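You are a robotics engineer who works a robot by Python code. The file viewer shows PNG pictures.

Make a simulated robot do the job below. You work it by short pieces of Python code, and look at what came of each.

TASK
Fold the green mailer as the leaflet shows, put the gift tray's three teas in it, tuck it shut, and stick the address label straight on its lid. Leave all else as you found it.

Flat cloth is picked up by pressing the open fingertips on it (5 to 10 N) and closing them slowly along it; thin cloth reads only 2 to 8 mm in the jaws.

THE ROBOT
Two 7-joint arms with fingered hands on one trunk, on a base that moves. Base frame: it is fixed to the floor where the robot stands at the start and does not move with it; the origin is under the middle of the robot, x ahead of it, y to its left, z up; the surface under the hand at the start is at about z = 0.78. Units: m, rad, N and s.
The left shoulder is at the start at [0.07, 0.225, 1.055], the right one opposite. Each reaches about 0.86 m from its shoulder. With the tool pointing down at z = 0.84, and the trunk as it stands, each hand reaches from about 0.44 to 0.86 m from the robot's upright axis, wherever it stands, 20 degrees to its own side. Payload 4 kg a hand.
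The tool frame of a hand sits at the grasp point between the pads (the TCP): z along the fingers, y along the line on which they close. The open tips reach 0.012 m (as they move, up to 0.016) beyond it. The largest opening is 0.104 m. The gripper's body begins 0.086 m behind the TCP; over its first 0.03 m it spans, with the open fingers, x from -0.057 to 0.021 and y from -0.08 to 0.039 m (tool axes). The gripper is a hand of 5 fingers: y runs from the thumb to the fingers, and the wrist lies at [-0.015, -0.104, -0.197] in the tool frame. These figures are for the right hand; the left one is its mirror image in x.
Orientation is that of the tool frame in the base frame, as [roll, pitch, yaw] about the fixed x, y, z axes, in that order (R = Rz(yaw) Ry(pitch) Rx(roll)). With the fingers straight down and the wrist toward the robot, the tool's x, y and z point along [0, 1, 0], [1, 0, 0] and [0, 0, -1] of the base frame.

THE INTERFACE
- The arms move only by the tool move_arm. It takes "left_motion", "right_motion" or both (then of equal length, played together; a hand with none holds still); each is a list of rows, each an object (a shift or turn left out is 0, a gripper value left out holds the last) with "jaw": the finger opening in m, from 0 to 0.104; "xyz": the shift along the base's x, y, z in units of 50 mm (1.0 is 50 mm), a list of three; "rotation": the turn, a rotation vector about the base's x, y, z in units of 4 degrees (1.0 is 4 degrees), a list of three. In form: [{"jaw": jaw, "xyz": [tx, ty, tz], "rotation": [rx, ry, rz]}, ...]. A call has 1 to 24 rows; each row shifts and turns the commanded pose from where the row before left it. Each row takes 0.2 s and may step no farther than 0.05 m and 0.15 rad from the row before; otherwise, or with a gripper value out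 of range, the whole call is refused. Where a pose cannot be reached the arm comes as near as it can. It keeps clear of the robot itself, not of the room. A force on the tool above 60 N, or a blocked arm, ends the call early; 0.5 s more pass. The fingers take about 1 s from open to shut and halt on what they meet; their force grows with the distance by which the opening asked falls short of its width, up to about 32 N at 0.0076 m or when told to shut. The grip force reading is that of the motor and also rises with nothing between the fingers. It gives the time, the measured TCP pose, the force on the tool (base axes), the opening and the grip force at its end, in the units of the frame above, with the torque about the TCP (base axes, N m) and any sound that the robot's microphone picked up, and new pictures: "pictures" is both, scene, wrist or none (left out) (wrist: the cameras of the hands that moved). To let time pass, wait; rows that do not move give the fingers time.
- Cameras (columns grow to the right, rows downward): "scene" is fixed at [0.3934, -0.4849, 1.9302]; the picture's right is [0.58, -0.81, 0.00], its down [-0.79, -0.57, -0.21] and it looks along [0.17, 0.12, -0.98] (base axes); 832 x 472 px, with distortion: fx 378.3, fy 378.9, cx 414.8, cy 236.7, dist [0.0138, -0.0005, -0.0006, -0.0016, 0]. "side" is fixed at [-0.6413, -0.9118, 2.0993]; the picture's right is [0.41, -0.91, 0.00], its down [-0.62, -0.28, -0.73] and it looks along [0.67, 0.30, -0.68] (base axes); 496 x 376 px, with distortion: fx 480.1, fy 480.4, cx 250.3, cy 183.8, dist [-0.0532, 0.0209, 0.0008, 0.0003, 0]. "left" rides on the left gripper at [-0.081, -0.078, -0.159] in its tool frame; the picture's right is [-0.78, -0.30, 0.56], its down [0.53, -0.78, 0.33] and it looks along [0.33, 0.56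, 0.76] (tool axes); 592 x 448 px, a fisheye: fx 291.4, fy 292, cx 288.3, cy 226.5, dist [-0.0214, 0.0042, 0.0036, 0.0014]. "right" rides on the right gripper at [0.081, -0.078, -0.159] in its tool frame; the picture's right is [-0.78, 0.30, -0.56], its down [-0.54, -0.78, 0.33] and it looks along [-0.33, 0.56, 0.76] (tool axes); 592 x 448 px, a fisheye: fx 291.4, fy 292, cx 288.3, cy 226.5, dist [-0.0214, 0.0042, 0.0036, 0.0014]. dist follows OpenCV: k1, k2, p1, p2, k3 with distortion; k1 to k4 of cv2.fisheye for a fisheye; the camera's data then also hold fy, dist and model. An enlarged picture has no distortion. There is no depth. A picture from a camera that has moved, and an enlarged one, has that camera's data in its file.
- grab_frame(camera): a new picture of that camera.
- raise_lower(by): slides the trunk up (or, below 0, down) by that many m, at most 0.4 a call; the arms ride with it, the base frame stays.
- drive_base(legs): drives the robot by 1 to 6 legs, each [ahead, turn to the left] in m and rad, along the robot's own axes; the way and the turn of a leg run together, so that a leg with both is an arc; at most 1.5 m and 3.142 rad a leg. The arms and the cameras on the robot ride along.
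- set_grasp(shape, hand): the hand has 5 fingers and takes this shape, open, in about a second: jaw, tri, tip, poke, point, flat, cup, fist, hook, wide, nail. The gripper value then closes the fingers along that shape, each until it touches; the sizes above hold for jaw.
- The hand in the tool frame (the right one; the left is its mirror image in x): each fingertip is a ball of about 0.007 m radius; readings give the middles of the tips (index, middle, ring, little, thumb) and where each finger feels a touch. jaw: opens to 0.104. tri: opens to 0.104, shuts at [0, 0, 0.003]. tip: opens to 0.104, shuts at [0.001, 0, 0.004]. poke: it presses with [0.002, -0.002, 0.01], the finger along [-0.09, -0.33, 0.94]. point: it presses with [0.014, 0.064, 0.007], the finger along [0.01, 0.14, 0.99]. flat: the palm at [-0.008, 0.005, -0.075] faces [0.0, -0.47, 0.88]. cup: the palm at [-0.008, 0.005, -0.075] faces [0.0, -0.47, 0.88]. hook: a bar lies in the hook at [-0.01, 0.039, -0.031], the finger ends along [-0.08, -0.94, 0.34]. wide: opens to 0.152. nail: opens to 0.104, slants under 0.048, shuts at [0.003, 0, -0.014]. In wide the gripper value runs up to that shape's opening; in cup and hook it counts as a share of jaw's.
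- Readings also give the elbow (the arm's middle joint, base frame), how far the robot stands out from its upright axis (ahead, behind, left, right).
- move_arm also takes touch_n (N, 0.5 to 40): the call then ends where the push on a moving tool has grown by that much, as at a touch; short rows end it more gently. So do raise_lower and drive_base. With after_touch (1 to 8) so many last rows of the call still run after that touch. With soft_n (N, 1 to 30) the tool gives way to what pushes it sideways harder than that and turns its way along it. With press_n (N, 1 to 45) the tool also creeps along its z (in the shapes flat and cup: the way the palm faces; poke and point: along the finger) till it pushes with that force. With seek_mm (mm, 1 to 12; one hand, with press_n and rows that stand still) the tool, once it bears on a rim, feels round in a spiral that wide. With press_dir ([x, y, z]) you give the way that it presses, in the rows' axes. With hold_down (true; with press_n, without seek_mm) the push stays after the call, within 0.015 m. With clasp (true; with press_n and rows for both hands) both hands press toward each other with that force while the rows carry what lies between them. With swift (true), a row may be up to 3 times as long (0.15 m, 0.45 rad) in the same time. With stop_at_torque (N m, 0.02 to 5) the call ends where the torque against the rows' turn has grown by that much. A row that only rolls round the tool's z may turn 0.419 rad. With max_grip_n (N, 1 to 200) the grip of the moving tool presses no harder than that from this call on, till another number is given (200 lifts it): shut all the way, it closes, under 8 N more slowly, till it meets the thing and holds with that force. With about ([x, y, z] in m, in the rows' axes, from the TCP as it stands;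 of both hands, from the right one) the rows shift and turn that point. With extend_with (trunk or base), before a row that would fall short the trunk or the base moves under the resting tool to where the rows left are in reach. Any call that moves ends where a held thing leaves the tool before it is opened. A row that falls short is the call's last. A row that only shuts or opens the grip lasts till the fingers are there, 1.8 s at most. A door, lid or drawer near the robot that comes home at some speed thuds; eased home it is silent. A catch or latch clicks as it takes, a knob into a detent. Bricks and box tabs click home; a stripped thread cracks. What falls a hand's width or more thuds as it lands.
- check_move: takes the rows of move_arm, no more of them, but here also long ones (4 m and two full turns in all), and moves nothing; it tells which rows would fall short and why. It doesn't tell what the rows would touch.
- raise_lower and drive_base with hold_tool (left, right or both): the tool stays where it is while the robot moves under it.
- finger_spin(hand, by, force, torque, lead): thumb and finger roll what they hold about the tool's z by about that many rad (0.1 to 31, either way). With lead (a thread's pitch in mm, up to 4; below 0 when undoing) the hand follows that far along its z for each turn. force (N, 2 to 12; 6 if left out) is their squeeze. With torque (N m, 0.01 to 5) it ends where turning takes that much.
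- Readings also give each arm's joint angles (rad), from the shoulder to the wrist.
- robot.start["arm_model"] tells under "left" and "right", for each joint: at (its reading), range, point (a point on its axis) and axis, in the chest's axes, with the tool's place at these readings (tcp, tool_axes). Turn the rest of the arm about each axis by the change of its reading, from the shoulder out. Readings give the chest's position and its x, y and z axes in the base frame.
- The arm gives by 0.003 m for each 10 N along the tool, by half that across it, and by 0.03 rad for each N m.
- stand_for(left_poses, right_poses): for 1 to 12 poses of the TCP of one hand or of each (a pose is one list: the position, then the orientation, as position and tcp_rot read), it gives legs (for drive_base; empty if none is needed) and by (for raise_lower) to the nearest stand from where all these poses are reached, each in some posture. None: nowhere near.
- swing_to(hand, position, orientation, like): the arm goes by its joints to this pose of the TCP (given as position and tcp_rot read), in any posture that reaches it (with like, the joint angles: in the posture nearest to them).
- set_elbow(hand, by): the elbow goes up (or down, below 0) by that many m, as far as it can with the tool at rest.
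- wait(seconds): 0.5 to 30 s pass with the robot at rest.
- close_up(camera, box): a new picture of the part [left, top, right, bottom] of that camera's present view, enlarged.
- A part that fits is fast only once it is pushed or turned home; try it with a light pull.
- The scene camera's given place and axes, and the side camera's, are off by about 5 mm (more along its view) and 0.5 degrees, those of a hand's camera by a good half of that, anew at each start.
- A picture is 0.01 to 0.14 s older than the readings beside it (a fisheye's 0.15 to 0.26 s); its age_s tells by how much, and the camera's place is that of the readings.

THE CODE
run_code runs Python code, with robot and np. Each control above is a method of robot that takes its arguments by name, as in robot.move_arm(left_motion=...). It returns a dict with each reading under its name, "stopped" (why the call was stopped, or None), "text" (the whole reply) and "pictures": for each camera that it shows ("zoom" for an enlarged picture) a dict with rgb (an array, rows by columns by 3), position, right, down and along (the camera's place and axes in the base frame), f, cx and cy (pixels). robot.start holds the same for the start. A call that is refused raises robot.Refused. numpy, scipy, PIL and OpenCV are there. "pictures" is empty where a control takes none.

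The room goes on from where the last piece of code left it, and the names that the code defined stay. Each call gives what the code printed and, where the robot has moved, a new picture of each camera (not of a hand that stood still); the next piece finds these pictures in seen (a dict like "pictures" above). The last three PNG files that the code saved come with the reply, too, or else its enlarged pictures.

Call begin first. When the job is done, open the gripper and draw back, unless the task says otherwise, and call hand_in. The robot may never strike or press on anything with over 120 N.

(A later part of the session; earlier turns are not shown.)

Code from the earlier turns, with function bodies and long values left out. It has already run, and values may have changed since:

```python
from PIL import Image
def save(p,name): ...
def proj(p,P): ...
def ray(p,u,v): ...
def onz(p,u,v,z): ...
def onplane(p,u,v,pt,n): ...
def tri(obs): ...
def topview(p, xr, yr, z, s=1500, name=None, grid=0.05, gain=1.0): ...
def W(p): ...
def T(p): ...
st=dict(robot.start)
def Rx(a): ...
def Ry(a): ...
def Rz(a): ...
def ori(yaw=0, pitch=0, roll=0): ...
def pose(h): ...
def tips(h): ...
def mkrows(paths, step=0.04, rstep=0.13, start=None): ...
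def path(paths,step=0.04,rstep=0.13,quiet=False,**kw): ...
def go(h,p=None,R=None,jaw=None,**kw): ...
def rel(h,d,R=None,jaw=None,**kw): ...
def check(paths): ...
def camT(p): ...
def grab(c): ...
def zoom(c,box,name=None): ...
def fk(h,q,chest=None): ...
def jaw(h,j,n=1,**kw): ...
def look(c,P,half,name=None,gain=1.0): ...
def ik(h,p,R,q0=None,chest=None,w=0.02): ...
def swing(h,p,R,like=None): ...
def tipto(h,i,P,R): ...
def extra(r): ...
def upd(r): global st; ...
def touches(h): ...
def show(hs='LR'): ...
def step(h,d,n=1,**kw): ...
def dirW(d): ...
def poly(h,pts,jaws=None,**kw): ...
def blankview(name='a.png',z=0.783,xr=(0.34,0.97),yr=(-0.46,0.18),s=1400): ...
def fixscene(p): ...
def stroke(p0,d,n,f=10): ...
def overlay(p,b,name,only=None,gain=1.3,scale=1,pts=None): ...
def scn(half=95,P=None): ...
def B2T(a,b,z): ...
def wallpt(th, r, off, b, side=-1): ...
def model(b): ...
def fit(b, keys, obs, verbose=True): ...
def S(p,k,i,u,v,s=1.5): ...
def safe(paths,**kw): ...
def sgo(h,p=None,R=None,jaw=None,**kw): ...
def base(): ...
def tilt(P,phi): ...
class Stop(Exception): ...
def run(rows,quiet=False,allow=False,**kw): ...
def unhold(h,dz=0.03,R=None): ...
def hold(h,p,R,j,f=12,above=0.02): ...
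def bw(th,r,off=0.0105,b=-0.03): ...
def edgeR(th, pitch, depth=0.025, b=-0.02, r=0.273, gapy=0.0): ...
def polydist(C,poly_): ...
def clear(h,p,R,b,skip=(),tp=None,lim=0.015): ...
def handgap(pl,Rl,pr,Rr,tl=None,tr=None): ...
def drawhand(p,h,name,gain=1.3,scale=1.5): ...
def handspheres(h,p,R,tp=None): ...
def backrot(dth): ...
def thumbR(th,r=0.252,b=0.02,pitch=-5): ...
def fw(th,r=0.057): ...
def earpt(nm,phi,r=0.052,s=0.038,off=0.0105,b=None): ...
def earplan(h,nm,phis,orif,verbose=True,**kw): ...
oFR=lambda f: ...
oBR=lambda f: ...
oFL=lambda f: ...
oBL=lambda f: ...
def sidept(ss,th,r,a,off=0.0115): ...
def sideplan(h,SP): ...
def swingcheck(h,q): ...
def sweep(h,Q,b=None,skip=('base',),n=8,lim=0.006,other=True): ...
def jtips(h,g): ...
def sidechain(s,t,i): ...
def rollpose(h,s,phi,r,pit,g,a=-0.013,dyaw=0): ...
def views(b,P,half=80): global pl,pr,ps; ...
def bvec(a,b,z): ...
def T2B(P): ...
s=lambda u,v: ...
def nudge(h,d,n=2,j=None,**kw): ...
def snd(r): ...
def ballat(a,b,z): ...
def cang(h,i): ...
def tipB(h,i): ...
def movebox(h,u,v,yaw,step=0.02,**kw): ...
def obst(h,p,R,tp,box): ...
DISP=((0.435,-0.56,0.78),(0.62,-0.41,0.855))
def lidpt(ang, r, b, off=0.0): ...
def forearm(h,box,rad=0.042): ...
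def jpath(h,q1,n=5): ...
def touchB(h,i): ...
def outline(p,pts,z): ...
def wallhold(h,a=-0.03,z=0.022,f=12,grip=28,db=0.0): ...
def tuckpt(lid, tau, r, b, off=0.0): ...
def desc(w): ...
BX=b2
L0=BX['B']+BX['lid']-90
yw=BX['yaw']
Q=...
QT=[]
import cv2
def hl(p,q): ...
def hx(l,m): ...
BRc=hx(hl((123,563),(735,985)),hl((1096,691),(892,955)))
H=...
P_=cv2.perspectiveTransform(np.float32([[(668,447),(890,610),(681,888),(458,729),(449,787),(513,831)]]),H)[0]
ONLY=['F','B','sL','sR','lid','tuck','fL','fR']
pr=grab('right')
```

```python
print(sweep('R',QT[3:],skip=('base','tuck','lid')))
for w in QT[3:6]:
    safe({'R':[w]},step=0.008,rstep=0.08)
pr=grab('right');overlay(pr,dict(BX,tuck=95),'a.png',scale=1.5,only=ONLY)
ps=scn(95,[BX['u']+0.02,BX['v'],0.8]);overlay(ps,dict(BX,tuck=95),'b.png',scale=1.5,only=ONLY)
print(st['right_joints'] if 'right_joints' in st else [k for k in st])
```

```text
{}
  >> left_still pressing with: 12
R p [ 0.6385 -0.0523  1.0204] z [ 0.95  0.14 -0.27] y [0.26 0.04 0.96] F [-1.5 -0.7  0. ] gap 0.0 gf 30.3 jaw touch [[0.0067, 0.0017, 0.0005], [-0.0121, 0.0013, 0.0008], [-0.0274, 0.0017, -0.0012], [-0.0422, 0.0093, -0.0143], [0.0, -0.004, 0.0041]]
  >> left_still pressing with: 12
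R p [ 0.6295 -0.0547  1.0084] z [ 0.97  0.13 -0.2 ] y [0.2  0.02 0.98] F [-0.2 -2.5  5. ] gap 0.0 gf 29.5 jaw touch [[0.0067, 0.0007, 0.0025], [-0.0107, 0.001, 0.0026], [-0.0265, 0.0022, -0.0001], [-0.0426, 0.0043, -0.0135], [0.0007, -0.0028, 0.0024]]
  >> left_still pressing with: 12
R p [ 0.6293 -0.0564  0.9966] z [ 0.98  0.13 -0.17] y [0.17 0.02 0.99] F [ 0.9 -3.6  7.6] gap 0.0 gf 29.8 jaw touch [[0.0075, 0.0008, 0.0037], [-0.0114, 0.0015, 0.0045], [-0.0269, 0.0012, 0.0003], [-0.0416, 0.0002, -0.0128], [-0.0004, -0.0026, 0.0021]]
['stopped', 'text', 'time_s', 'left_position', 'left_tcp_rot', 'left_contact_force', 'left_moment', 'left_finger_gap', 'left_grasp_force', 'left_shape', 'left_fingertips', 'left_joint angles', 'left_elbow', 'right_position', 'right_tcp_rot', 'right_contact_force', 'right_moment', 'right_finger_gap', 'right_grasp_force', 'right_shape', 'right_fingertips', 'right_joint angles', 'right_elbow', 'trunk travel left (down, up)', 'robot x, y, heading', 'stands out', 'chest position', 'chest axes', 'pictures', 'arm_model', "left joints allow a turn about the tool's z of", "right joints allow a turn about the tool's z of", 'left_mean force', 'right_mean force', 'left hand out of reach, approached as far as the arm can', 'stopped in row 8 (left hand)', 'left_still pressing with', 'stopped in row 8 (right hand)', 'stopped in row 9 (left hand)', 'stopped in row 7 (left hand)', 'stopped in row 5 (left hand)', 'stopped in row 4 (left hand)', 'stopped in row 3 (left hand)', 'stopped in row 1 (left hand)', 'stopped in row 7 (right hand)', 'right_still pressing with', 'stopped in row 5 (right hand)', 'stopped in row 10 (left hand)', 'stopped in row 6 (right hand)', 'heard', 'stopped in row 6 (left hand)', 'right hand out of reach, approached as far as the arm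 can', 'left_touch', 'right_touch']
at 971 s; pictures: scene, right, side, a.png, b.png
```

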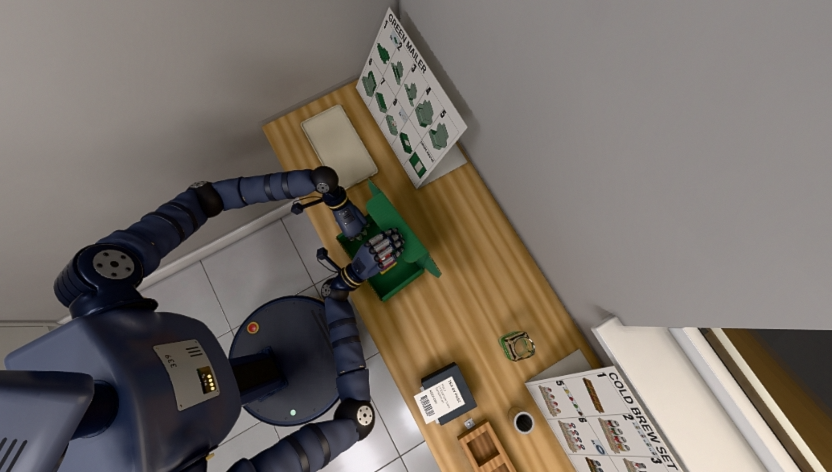

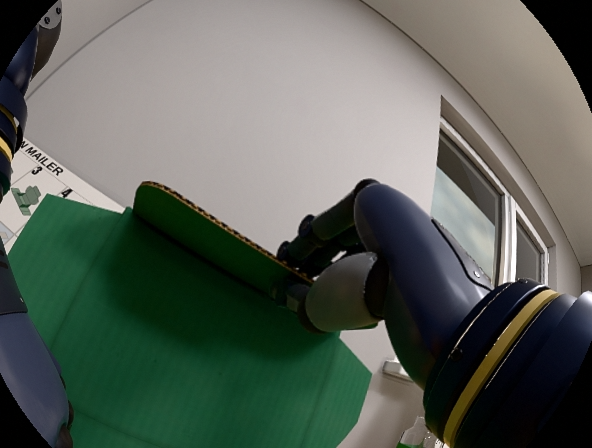

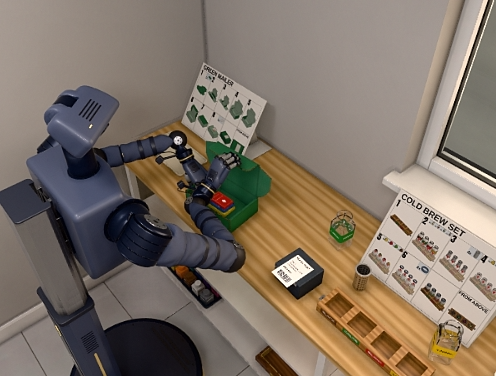

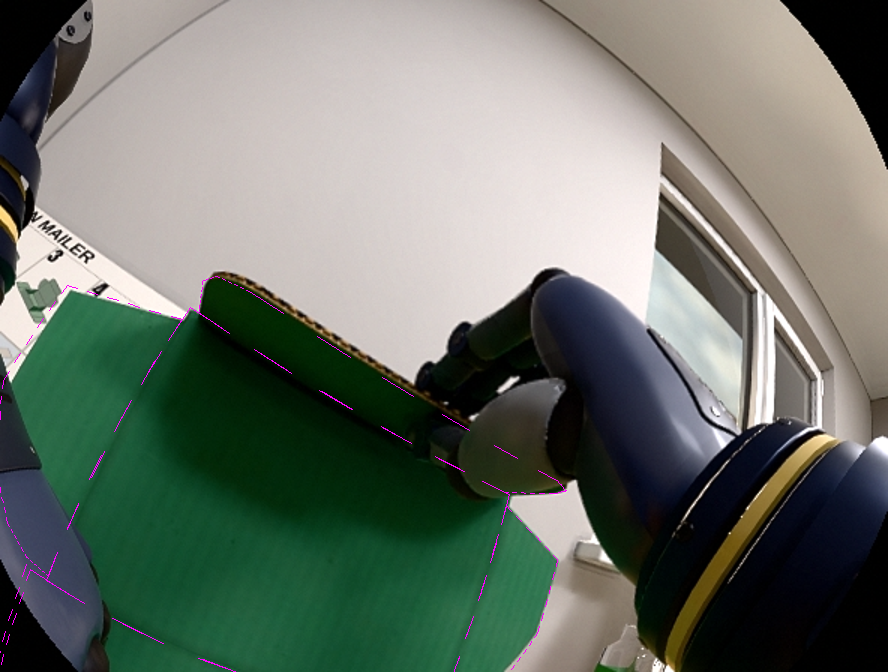

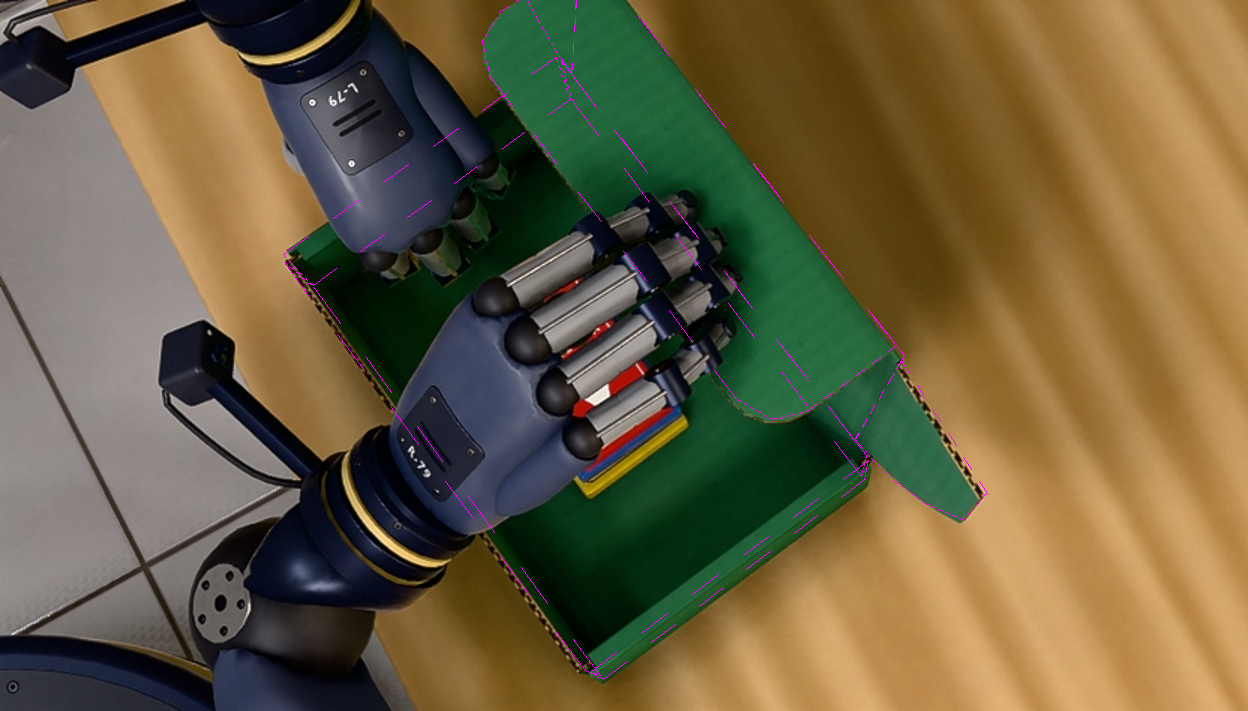

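```python
R=ori(yw,88);w=(tuckpt(L0,110,0.037,-0.01)-R@[0,0,0.003],R,0.0)
safe({'R':[w]},step=0.006,rstep=0.08)
pr=grab('right');overlay(pr,dict(BX,tuck=108),'a.png',scale=1.5,only=ONLY)
R=ori(yw,72);w=(tuckpt(L0,78,0.037,-0.01)-R@[0,0,0.003],R,0.0)
safe({'R':[w]},step=0.008,rstep=0.08)
jaw('R',0.04)
pr=grab('right');overlay(pr,dict(BX,tuck=70),'b.png',scale=1.5,only=ONLY)
ps=scn(95,[BX['u']+0.02,BX['v'],0.8]);overlay(ps,dict(BX,tuck=70),'c.png',scale=1.5,only=ONLY)
```

```text
>> left_still pressing with: 12
R p [ 0.6283 -0.0531  0.9853] z [ 0.99  0.13 -0.03] y [0.03 0.01 1.  ] F [ 0.8 -7.4 11.7] gap 0.0 gf 29.9 jaw touch [[0.0066, 0.002, 0.0039], [-0.0127, 0.0018, 0.0046], [-0.0283, 0.0008, 0.001], None, [0.0, -0.0015, 0.0014]]
  >> left_still pressing with: 12
R p [ 0.6296 -0.0502  1.0019] z [ 0.94  0.14 -0.32] y [0.32 0.05 0.95] F [ 0.2 -3.4  2. ] gap 0.0004 gf 30.0 jaw touch [[0.0066, 0.0011, 0.0031], [-0.0109, 0.001, 0.0035], [-0.0274, 0.0014, 0.0004], None, [0.0004, -0.0018, 0.0015]]
  >> left_still pressing with: 12
R p [ 0.6301 -0.0488  1.0008] z [ 0.93  0.14 -0.33] y [0.32 0.05 0.94] F [-0.5 -0.3 -0.5] gap 0.0391 gf 0.1 jaw touch None
at 975 s; pictures: scene, right, side, a.png, b.png, c.png
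```

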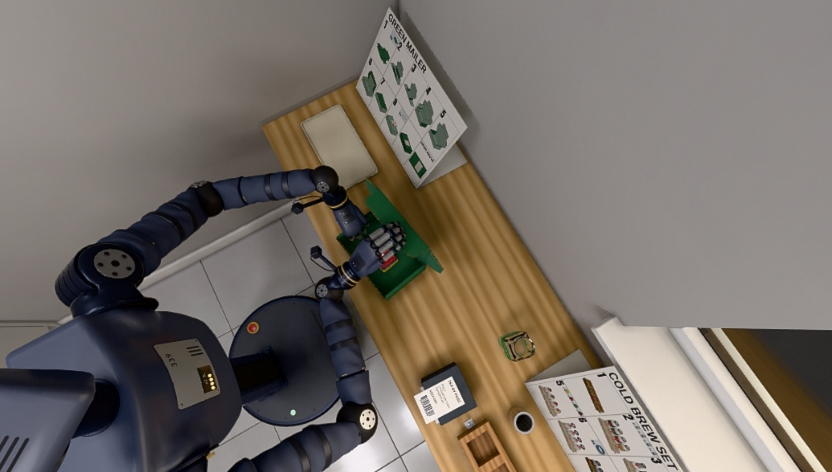

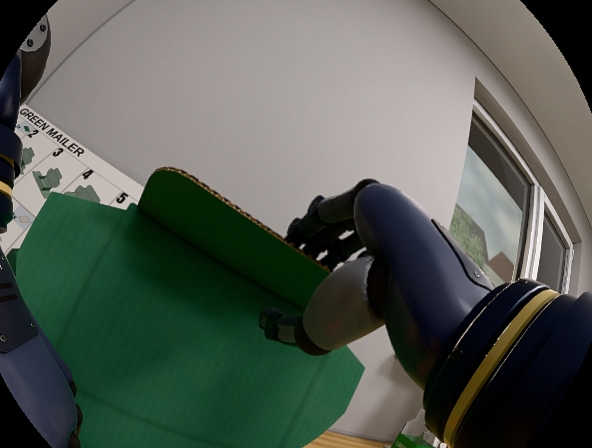

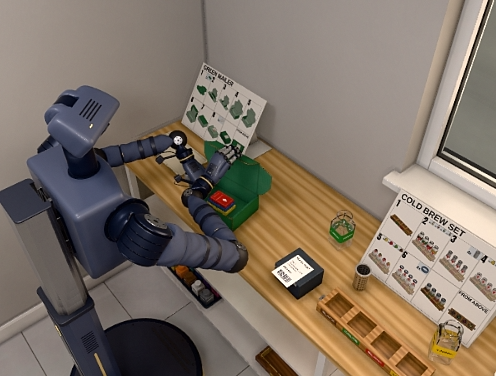

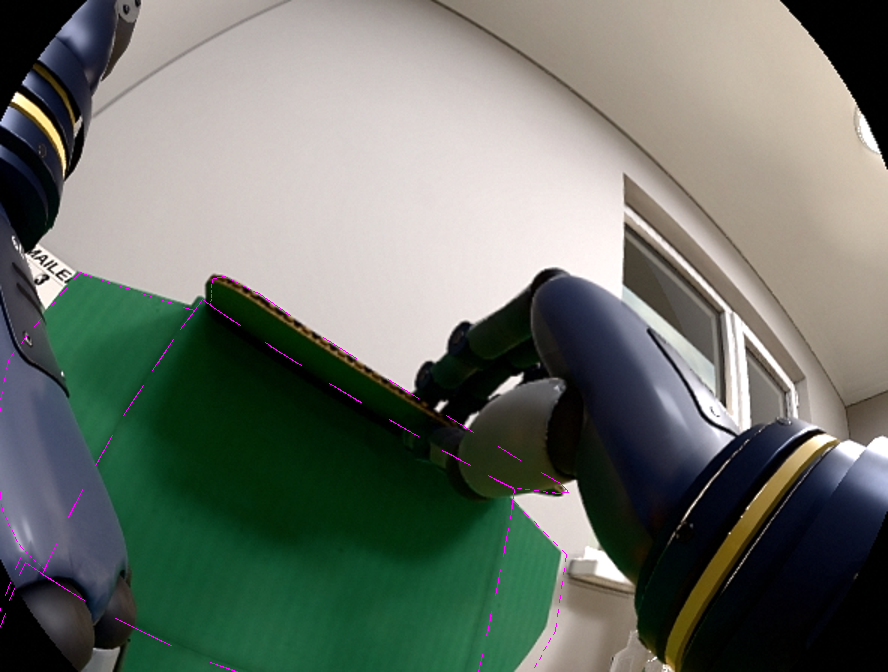

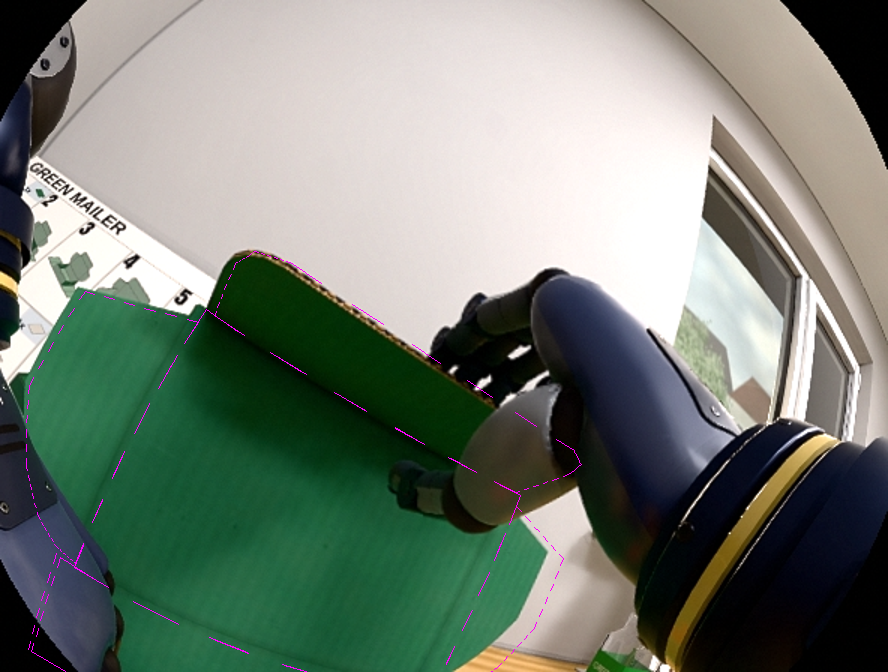

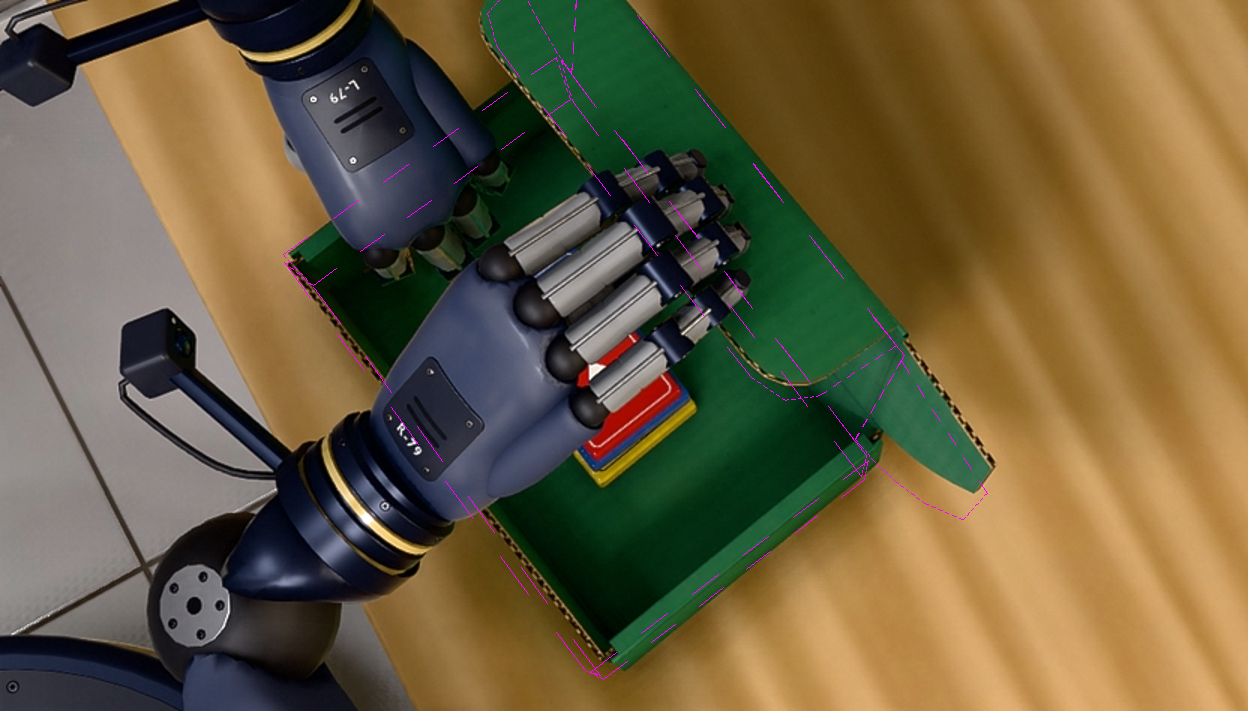

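```python
p,R=pose('R')
Q=[(p-R[:,2]*0.05+[0,0,0.004],R,0.04),(p-R[:,2]*0.07+[0,-0.06,0.03],ori(20,55),0.04),(np.array([0.53,-0.28,1.06]),ori(35,30),0.04)]
print(sweep('R',Q,b=dict(BX,tuck=70,yaw=10)))
safe({'R':Q})
print(st['right_joint angles'])
ps=scn(95,[BX['u']+0.02,BX['v'],0.8]);overlay(ps,dict(BX,tuck=70),'a.png',scale=1.5,only=ONLY)
```

```text
{}
  >> left_still pressing with: 12
R p [ 0.5313 -0.2802  1.0595] z [ 0.41  0.28 -0.87] y [0.71 0.49 0.5 ] F [ 0.   0.7 -1.2] gap 0.0396 gf 0.1 jaw touch None
[1.246, 1.241, -1.398, 2.344, 0.529, -0.621, 0.984]
at 978 s; pictures: scene, right, side, a.png
```

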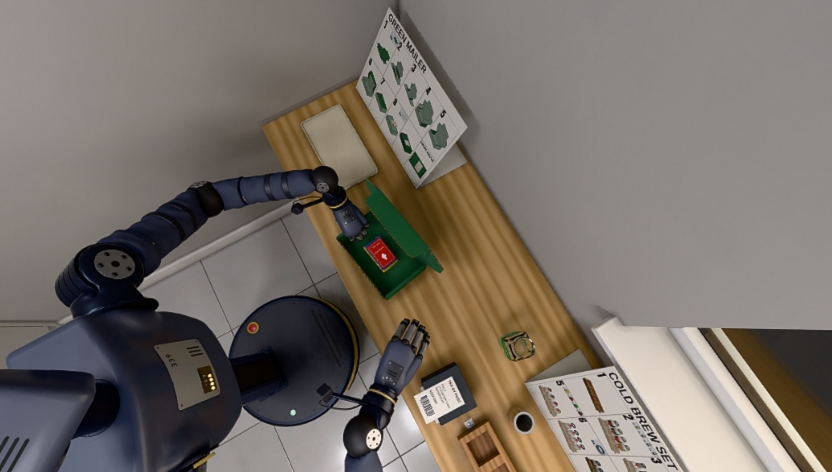

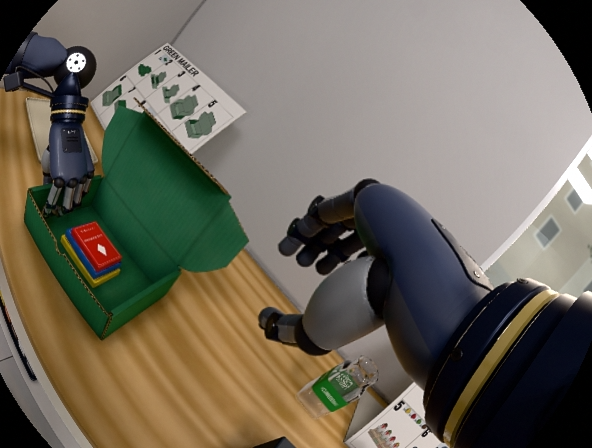

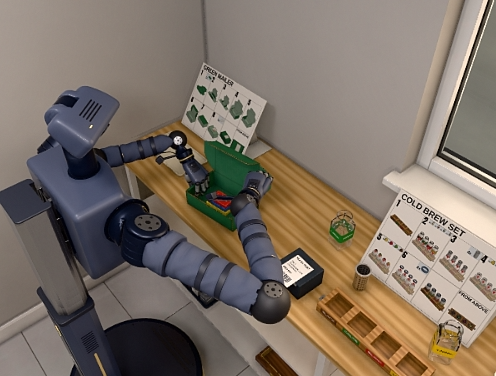

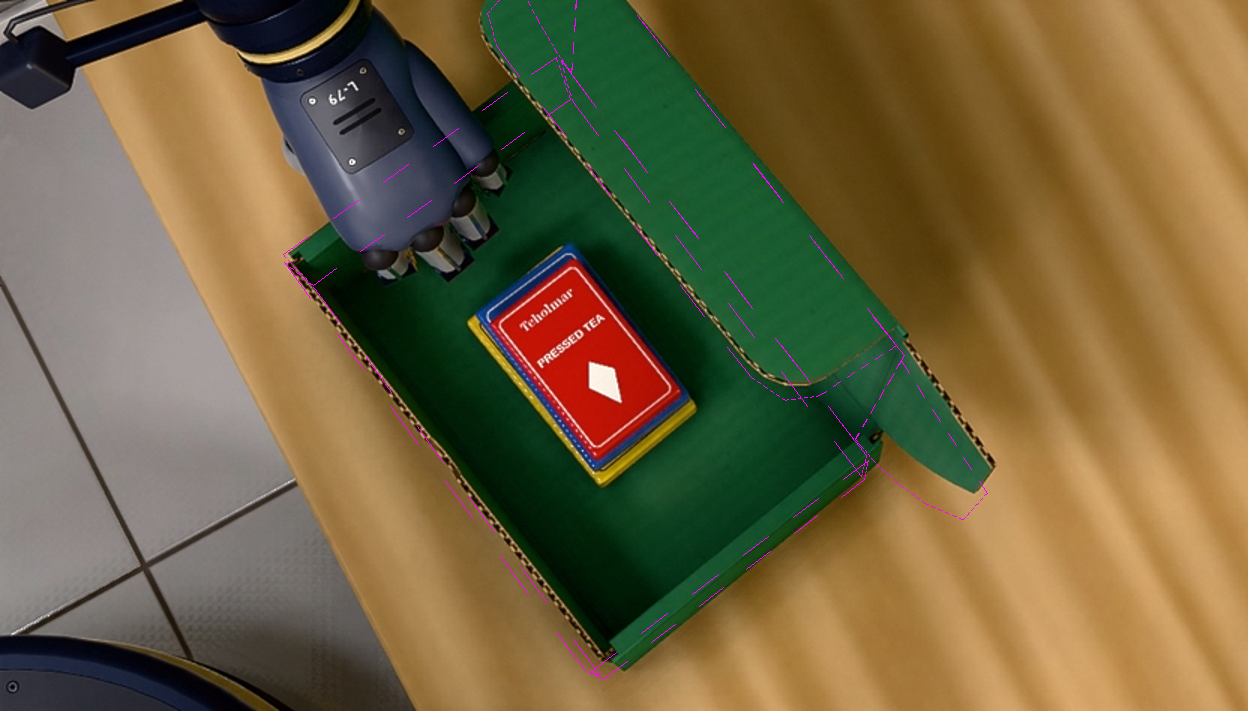

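```python
obs=[S(ps,'F',1,288,262),S(ps,'F',2,606,659),S(ps,'sL',2,288,251),S(ps,'sR',0,880,462),S(ps,'sR',3,625,670),S(ps,'fR',4,976,492),S(ps,'fR',5,995,464),S(ps,'lid',2,907,335),S(ps,'tuck',(4,3),560,132),S(ps,'tuck',(4,3),700,305)]
BX=fit(dict(BX,tuck=70),['u','v','yaw','F','lid','tuck'],obs)
overlay(ps,BX,'a.png',scale=1.5,only=ONLY)
pz=zoom('right',[10,80,270,350]);overlay(pz,BX,'b.png',scale=1.5,only=ONLY)
print(DISP)
```

```text
{'u': 0.5778, 'v': -0.0484, 'yaw': 10.1, 'F': 87.8, 'lid': -5.7, 'tuck': 72.3} res [ 0.1 -0.3  0.  -0.1  0.3  0.1 -0.3 -1.2 -0.2 -0.3  2.4  0.3  0.4  1.5
  0.2 -0.3 -0.8 -0.   0.  -1.8 -0.1  0.4 -0.3  0.1 -0.6  0.6]
((0.435, -0.56, 0.78), (0.62, -0.41, 0.855))
at 978 s; pictures: a.png, b.png
```

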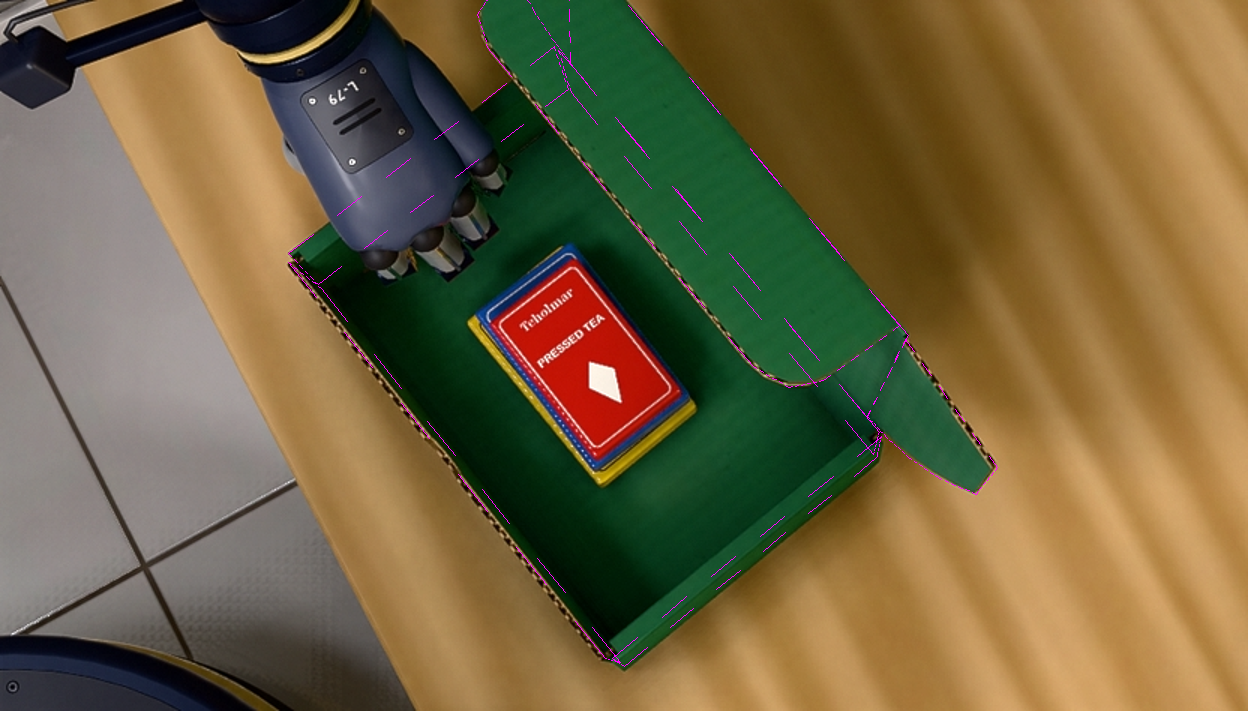

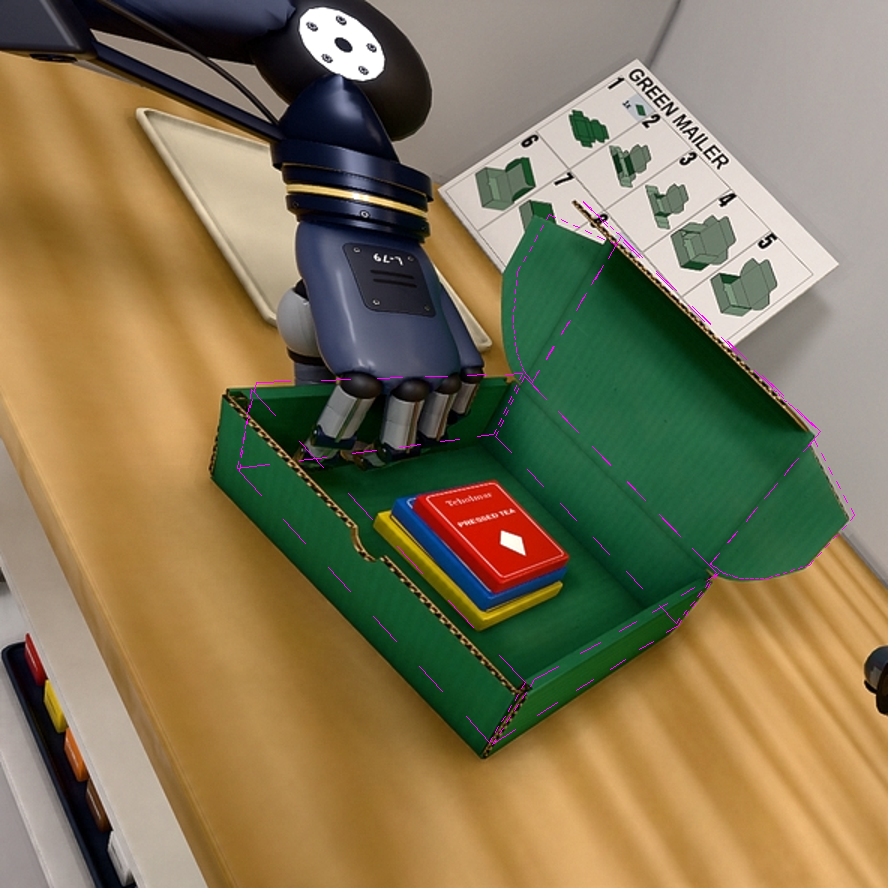

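```python
pr=grab('right');overlay(pr,BX,'a.png',scale=3,only=ONLY)
I=Image.open('a.png').crop((0,240,900,1100));I.save('a.png')
p2=look('side',[BX['u'],BX['v'],0.85],50,'c.png');overlay(p2,BX,'b.png',scale=2,only=ONLY)
print({k:v for k,v in pz.items() if k!='rgb'})
```

```text
{'position': array([ 0.36329741, -0.29875489,  1.1587    ]), 'right': array([ 0.42460888, -0.65005789,  0.6302    ]), 'down': array([-0.10908944, -0.72768126, -0.6772    ]), 'along': array([ 0.89872638,  0.2188199 , -0.3798    ]), 'f': 361.8, 'cx': 614.6, 'cy': 327.6, 'age_s': 0.234}
at 978 s; pictures: a.png, c.png, b.png
```

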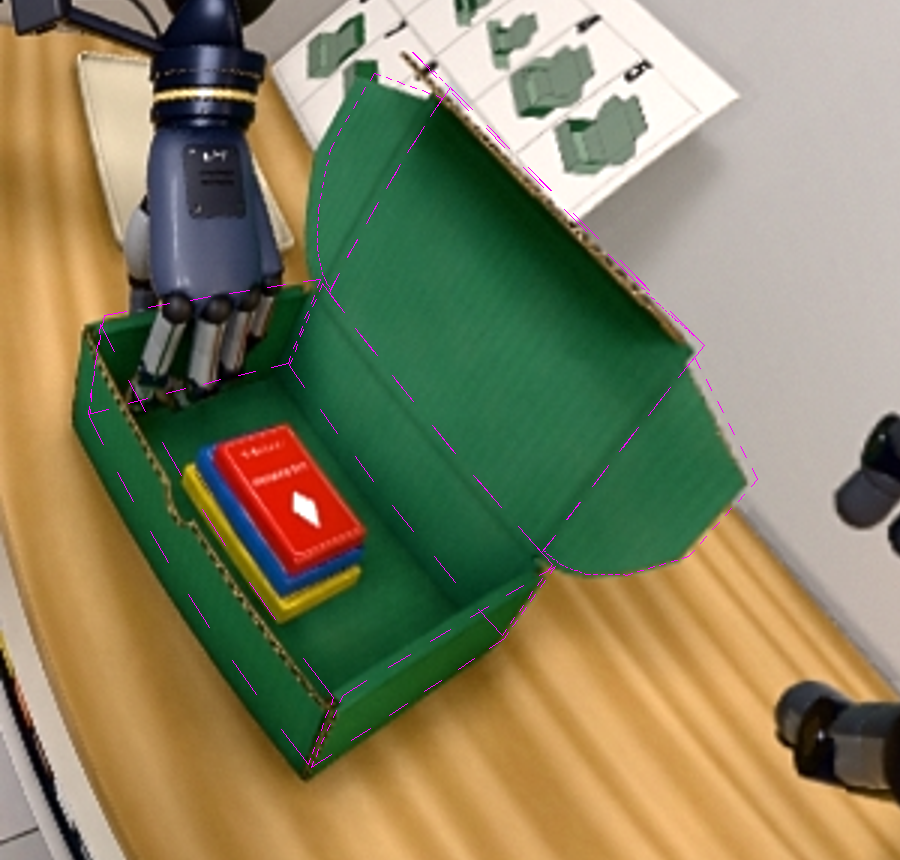

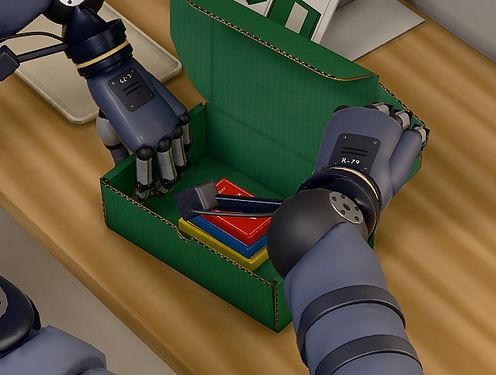

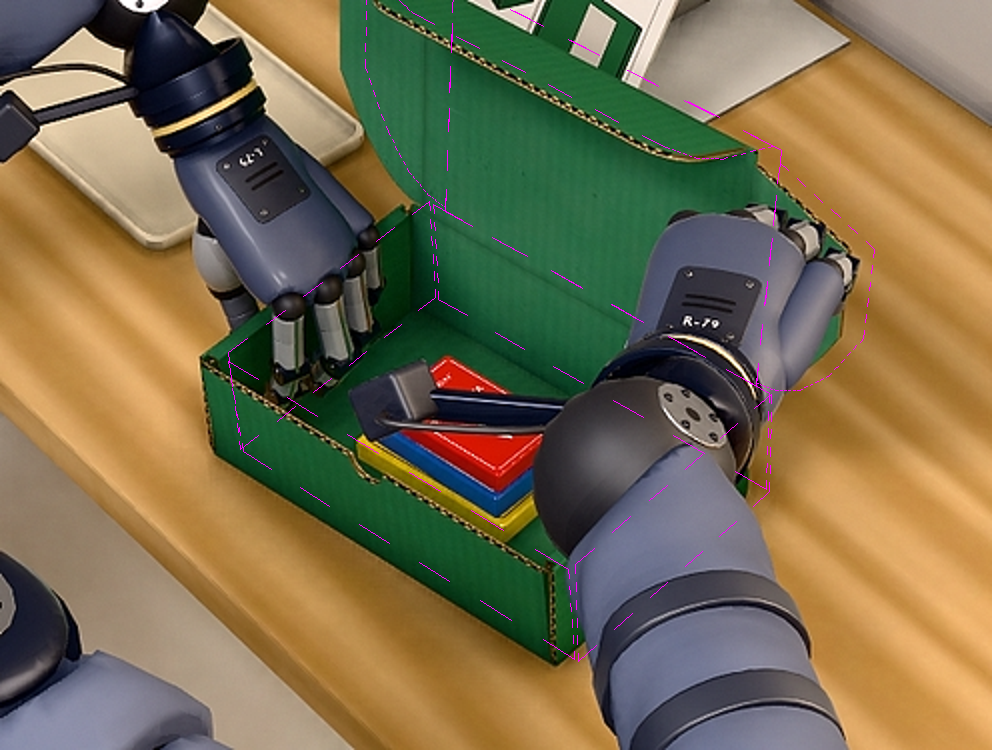

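```python
def lidax(l):
    l=np.radians(l);return bvec(-np.sin(l),0,np.cos(l)),bvec(-np.cos(l),0,-np.sin(l))
def flapax(h,l,phi):
    ss=1 if h=='L' else -1;d,n=lidax(l);f=np.radians(phi);Bv=bvec(0,ss,0)
    return Bv*np.cos(f)+n*np.sin(f),Bv*np.sin(f)-n*np.cos(f)
def flappt(h,l,phi,x,y,off=0.0):
    ss=1 if h=='L' else -1;d,n=lidax(l);e,m=flapax(h,l,phi)
    return B2T(0.0755,ss*0.1045,0.783+0.0675)+d*x+e*y+m*off
def flapR(h,l,psi,dl):
    d,n=lidax(l);e,m=flapax(h,l,psi);t=np.radians(dl)
    z=-e*np.cos(t)-d*np.sin(t);return np.array([np.cross(m,z),m,z]).T
def flapplan(h,l,x=0.092,y=0.035,dl=15):
    R=flapR(h,l,15,dl);pg=flappt(h,l,0,x,y)-R@[0,0,0.003];e,m=flapax(h,l,0)
    A=[(pg+e*0.06,R,0.04),(pg,R,0.04)]
    F1=[]
    for phi,psi in[(10,36),(25,52),(45,66),(65,70)]:
        R=flapR(h,l,psi,dl);F1.append((flappt(h,l,phi,x,y)-R@[0,0,0.003],R,0.0))
    F2=[]
    for phi,psi,g in[(68,68,0.02),(72,65,0.045),(90,62,0.045),(105,62,0.045),(118,62,0.045)]:
        R=flapR(h,l,psi,dl);tp=jtips(h,g)
        F2.append((flappt(h,l,phi,x+0.006,y,0.0085)-R@tp[0],R,g))
    return A,F1,F2
L0=BX['B']+BX['lid']-90
A,F1,F2=flapplan('R',L0)
pre=[(A[0][0]+[-0.03,-0.02,0.07],A[0][1],0.04)]
for w in pre+A+F1+F2: print(desc(w),obst('R',w[0],w[1],jtips('R',w[2]),DISP))
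print(sweep('R',pre+A))
for w,phi in zip(F1+F2,[10,25,45,65,68,72,90,105,118]):
    print(phi,clear('R',w[0],w[1],dict(BX,fR=phi),tp=jtips('R',w[2]),lim=0.008),handgap(*pose('L'),w[0],w[1]))
check({'R':pre+A+F1+F2});
```

```text
(array([ 0.667 , -0.2527,  1.0128]), array([ 0.05,  0.96, -0.28]), array([ 0.99, -0.09, -0.11]), 0.04) ('palm', 147)
(array([ 0.697 , -0.2327,  0.9428]), array([ 0.05,  0.96, -0.28]), array([ 0.99, -0.09, -0.11]), 0.04) ('wrist', 96)
(array([ 0.6865, -0.1736,  0.9428]), array([ 0.05,  0.96, -0.28]), array([ 0.99, -0.09, -0.11]), 0.04) ('wrist', 114)
(array([ 0.6794, -0.1738,  0.9436]), array([ 0.39,  0.86, -0.32]), array([ 0.89, -0.44, -0.09]), 0.0) ('wrist', 146)
(array([ 0.6697, -0.1722,  0.9446]), array([ 0.61,  0.71, -0.34]), array([ 0.74, -0.67, -0.07]), 0.0) ('palm', 158)
(array([ 0.6583, -0.1665,  0.9457]), array([ 0.77,  0.54, -0.35]), array([ 0.56, -0.83, -0.05]), 0.0) ('palm', 175)
(array([ 0.6496, -0.1578,  0.9465]), array([ 0.8 ,  0.48, -0.36]), array([ 0.5 , -0.87, -0.04]), 0.0) ('palm', 188)
(array([ 0.6439, -0.152 ,  0.947 ]), array([ 0.78,  0.51, -0.36]), array([ 0.53, -0.85, -0.04]), 0.02) ('palm', 191)
(array([ 0.6326, -0.1392,  0.9482]), array([ 0.76,  0.55, -0.35]), array([ 0.57, -0.82, -0.05]), 0.045) ('palm', 200)
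(array([ 0.6255, -0.1309,  0.9489]), array([ 0.73,  0.59, -0.35]), array([ 0.61, -0.79, -0.05]), 0.045) ('palm', 206)
(array([ 0.6229, -0.1219,  0.949 ]), array([ 0.73,  0.59, -0.35]), array([ 0.61, -0.79, -0.05]), 0.045) ('palm', 214)
(array([ 0.6225, -0.1137,  0.9488]), array([ 0.73,  0.59, -0.35]), array([ 0.61, -0.79, -0.05]), 0.045) ('palm', 222)
{}
10 [('fR', 'tip4', -4)] ('palm', 'tip4', 200)
25 [('fR', 'tip4', -4)] ('palm', 'thumb', 190)
45 [('fR', 'tip4', -4)] ('palm', 'thumb', 175)
65 [('fR', 'tip4', -5)] ('palm', 'thumb', 164)
68 [('fR', 'tip0', 1)] ('palm', 'thumb', 159)
72 [('fR', 'tip1', 1)] ('palm', 'thumb', 147)
90 [('fR', 'tip0', 2)] ('palm', 'thumb', 140)
105 [('fR', 'tip0', 2)] ('palm', 'thumb', 132)
118 [('fR', 'tip0', 2)] ('palm', 'thumb', 125)
CHECK every row is in reach
right fingertips at the last pose, as now bent (base frame): [[0.527, -0.391, 0.952], [0.521, -0.392, 0.936], [0.511, -0.393, 0.923], [0.496, -0.399, 0.913], [0.511, -0.339, 0.95]]
at 978 s; pictures: scene, side
```

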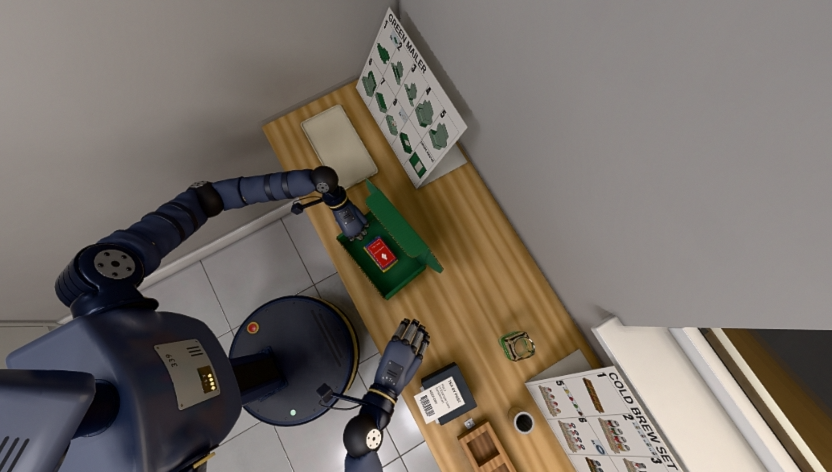

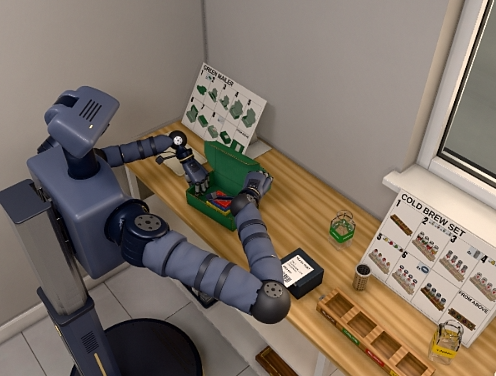

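```python
safe({'R':pre});print(forearm('R',DISP),st['right_joint angles'])
if forearm('R',DISP)[2]>90:
    safe({'R':A[:1]},step=0.02);print(forearm('R',DISP))
pr=grab('right');overlay(pr,BX,'a.png',scale=1.5,only=ONLY)
```

```text
>> left_still pressing with: 12
R p [ 0.665  -0.2525  1.0141] z [ 0.05  0.96 -0.28] y [ 0.99 -0.08 -0.11] F [-0.5 -1.3 -0.3] gap 0.0396 gf 0.1 jaw touch None
(array([ 0.55 , -0.437,  1.067]), array([ 0.298, -0.609,  1.115]), 170) [1.014, 0.908, -1.26, 1.587, 2.037, -0.239, 0.639]
  >> left_still pressing with: 12
R p [ 0.6972 -0.2324  0.9426] z [ 0.05  0.96 -0.29] y [ 0.99 -0.08 -0.11] F [ 0.4 -0.1  0.1] gap 0.0396 gf 0.1 jaw touch None
(array([ 0.583, -0.417,  0.996]), array([ 0.31 , -0.555,  1.049]), 99)
at 982 s; pictures: scene, right, side, a.png
```

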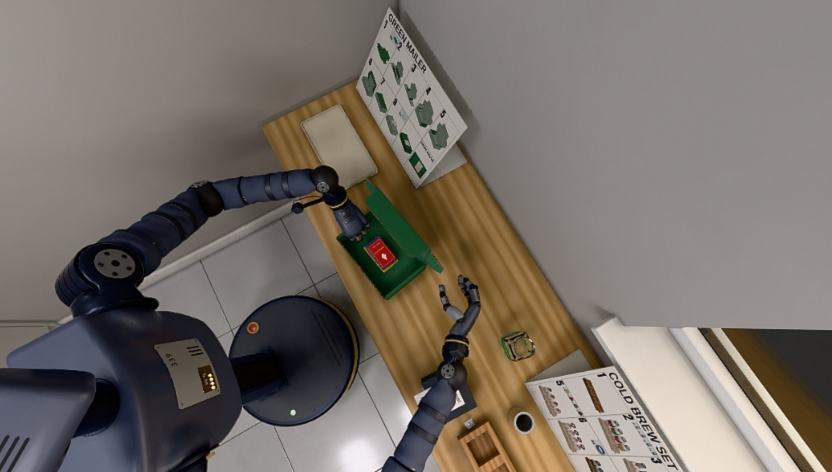

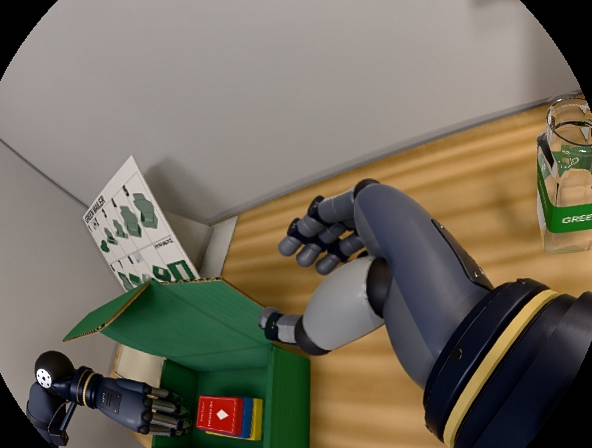

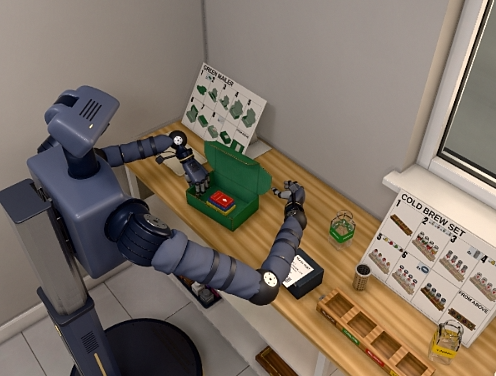

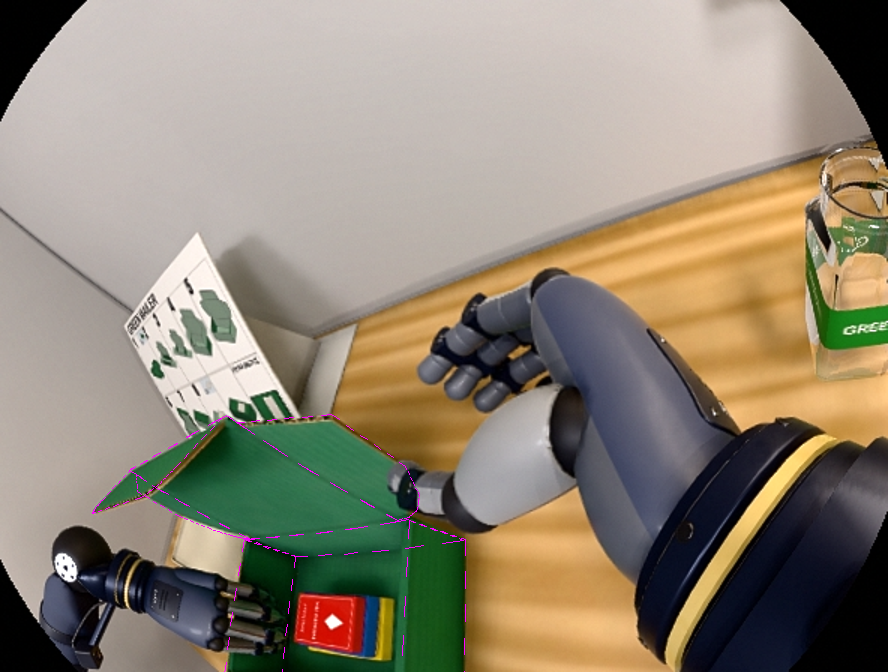

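```python
safe({'R':A[1:]},step=0.015,quiet=True)
jaw('R',0.012);jaw('R',0.0,max_grip_n=30)
for w in F1[:3]:
    safe({'R':[w]},step=0.008,rstep=0.08)
pr=grab('right');overlay(pr,dict(BX,fR=45),'a.png',scale=1.5,only=ONLY)
ps=scn(95,[BX['u']+0.02,BX['v']-0.02,0.8]);overlay(ps,dict(BX,fR=45),'b.png',scale=1.5,only=ONLY)
```

```text
>> left_still pressing with: 12
  >> left_still pressing with: 12
R p [ 0.6873 -0.1749  0.9419] z [ 0.06  0.96 -0.29] y [ 0.99 -0.09 -0.11] F [-0.4  0.1 -0.2] gap 0.0131 gf 0.0 jaw touch None
  >> left_still pressing with: 12
R p [ 0.686  -0.1734  0.9412] z [ 0.06  0.96 -0.29] y [ 0.99 -0.09 -0.1 ] F [0.8 0.4 0.7] gap 0.0002 gf 30.3 jaw touch [[0.0054, 0.0025, 0.0031], [-0.0101, 0.002, 0.0029], [-0.0273, 0.0044, -0.0008], None, [0.001, -0.0007, 0.0014]]
  >> left_still pressing with: 12
R p [ 0.6793 -0.1738  0.9444] z [ 0.39  0.86 -0.32] y [ 0.9  -0.44 -0.1 ] F [ 1.1  0.6 -1.5] gap 0.0002 gf 30.1 jaw touch [[0.0046, 0.0017, 0.0028], [-0.01, 0.0015, 0.0021], [-0.0287, 0.0043, -0.002], None, [-0.0001, -0.0003, 0.0028]]
Traceback (most recent call last):
  File "code200", line 4, in <module>
    safe({'R':[w]},step=0.008,rstep=0.08)
    ~~~~^^^^^^^^^^^^^^^^^^^^^^^^^^^^^^^^^
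  File "code41", line 6, in safe
    raise RuntimeError('reach: '+r['text'].split('\n')[0])
RuntimeError: reach: right hand would fall short: row 1 (row 1: joint 5 at its end (1 is at the shoulder); short by 0.005 m and 0.14 rad; another posture of the arm reaches the last pose; with extend_with the robot looks for a place from which the rows are in reach)
at 988 s; pictures: scene, right, side
```

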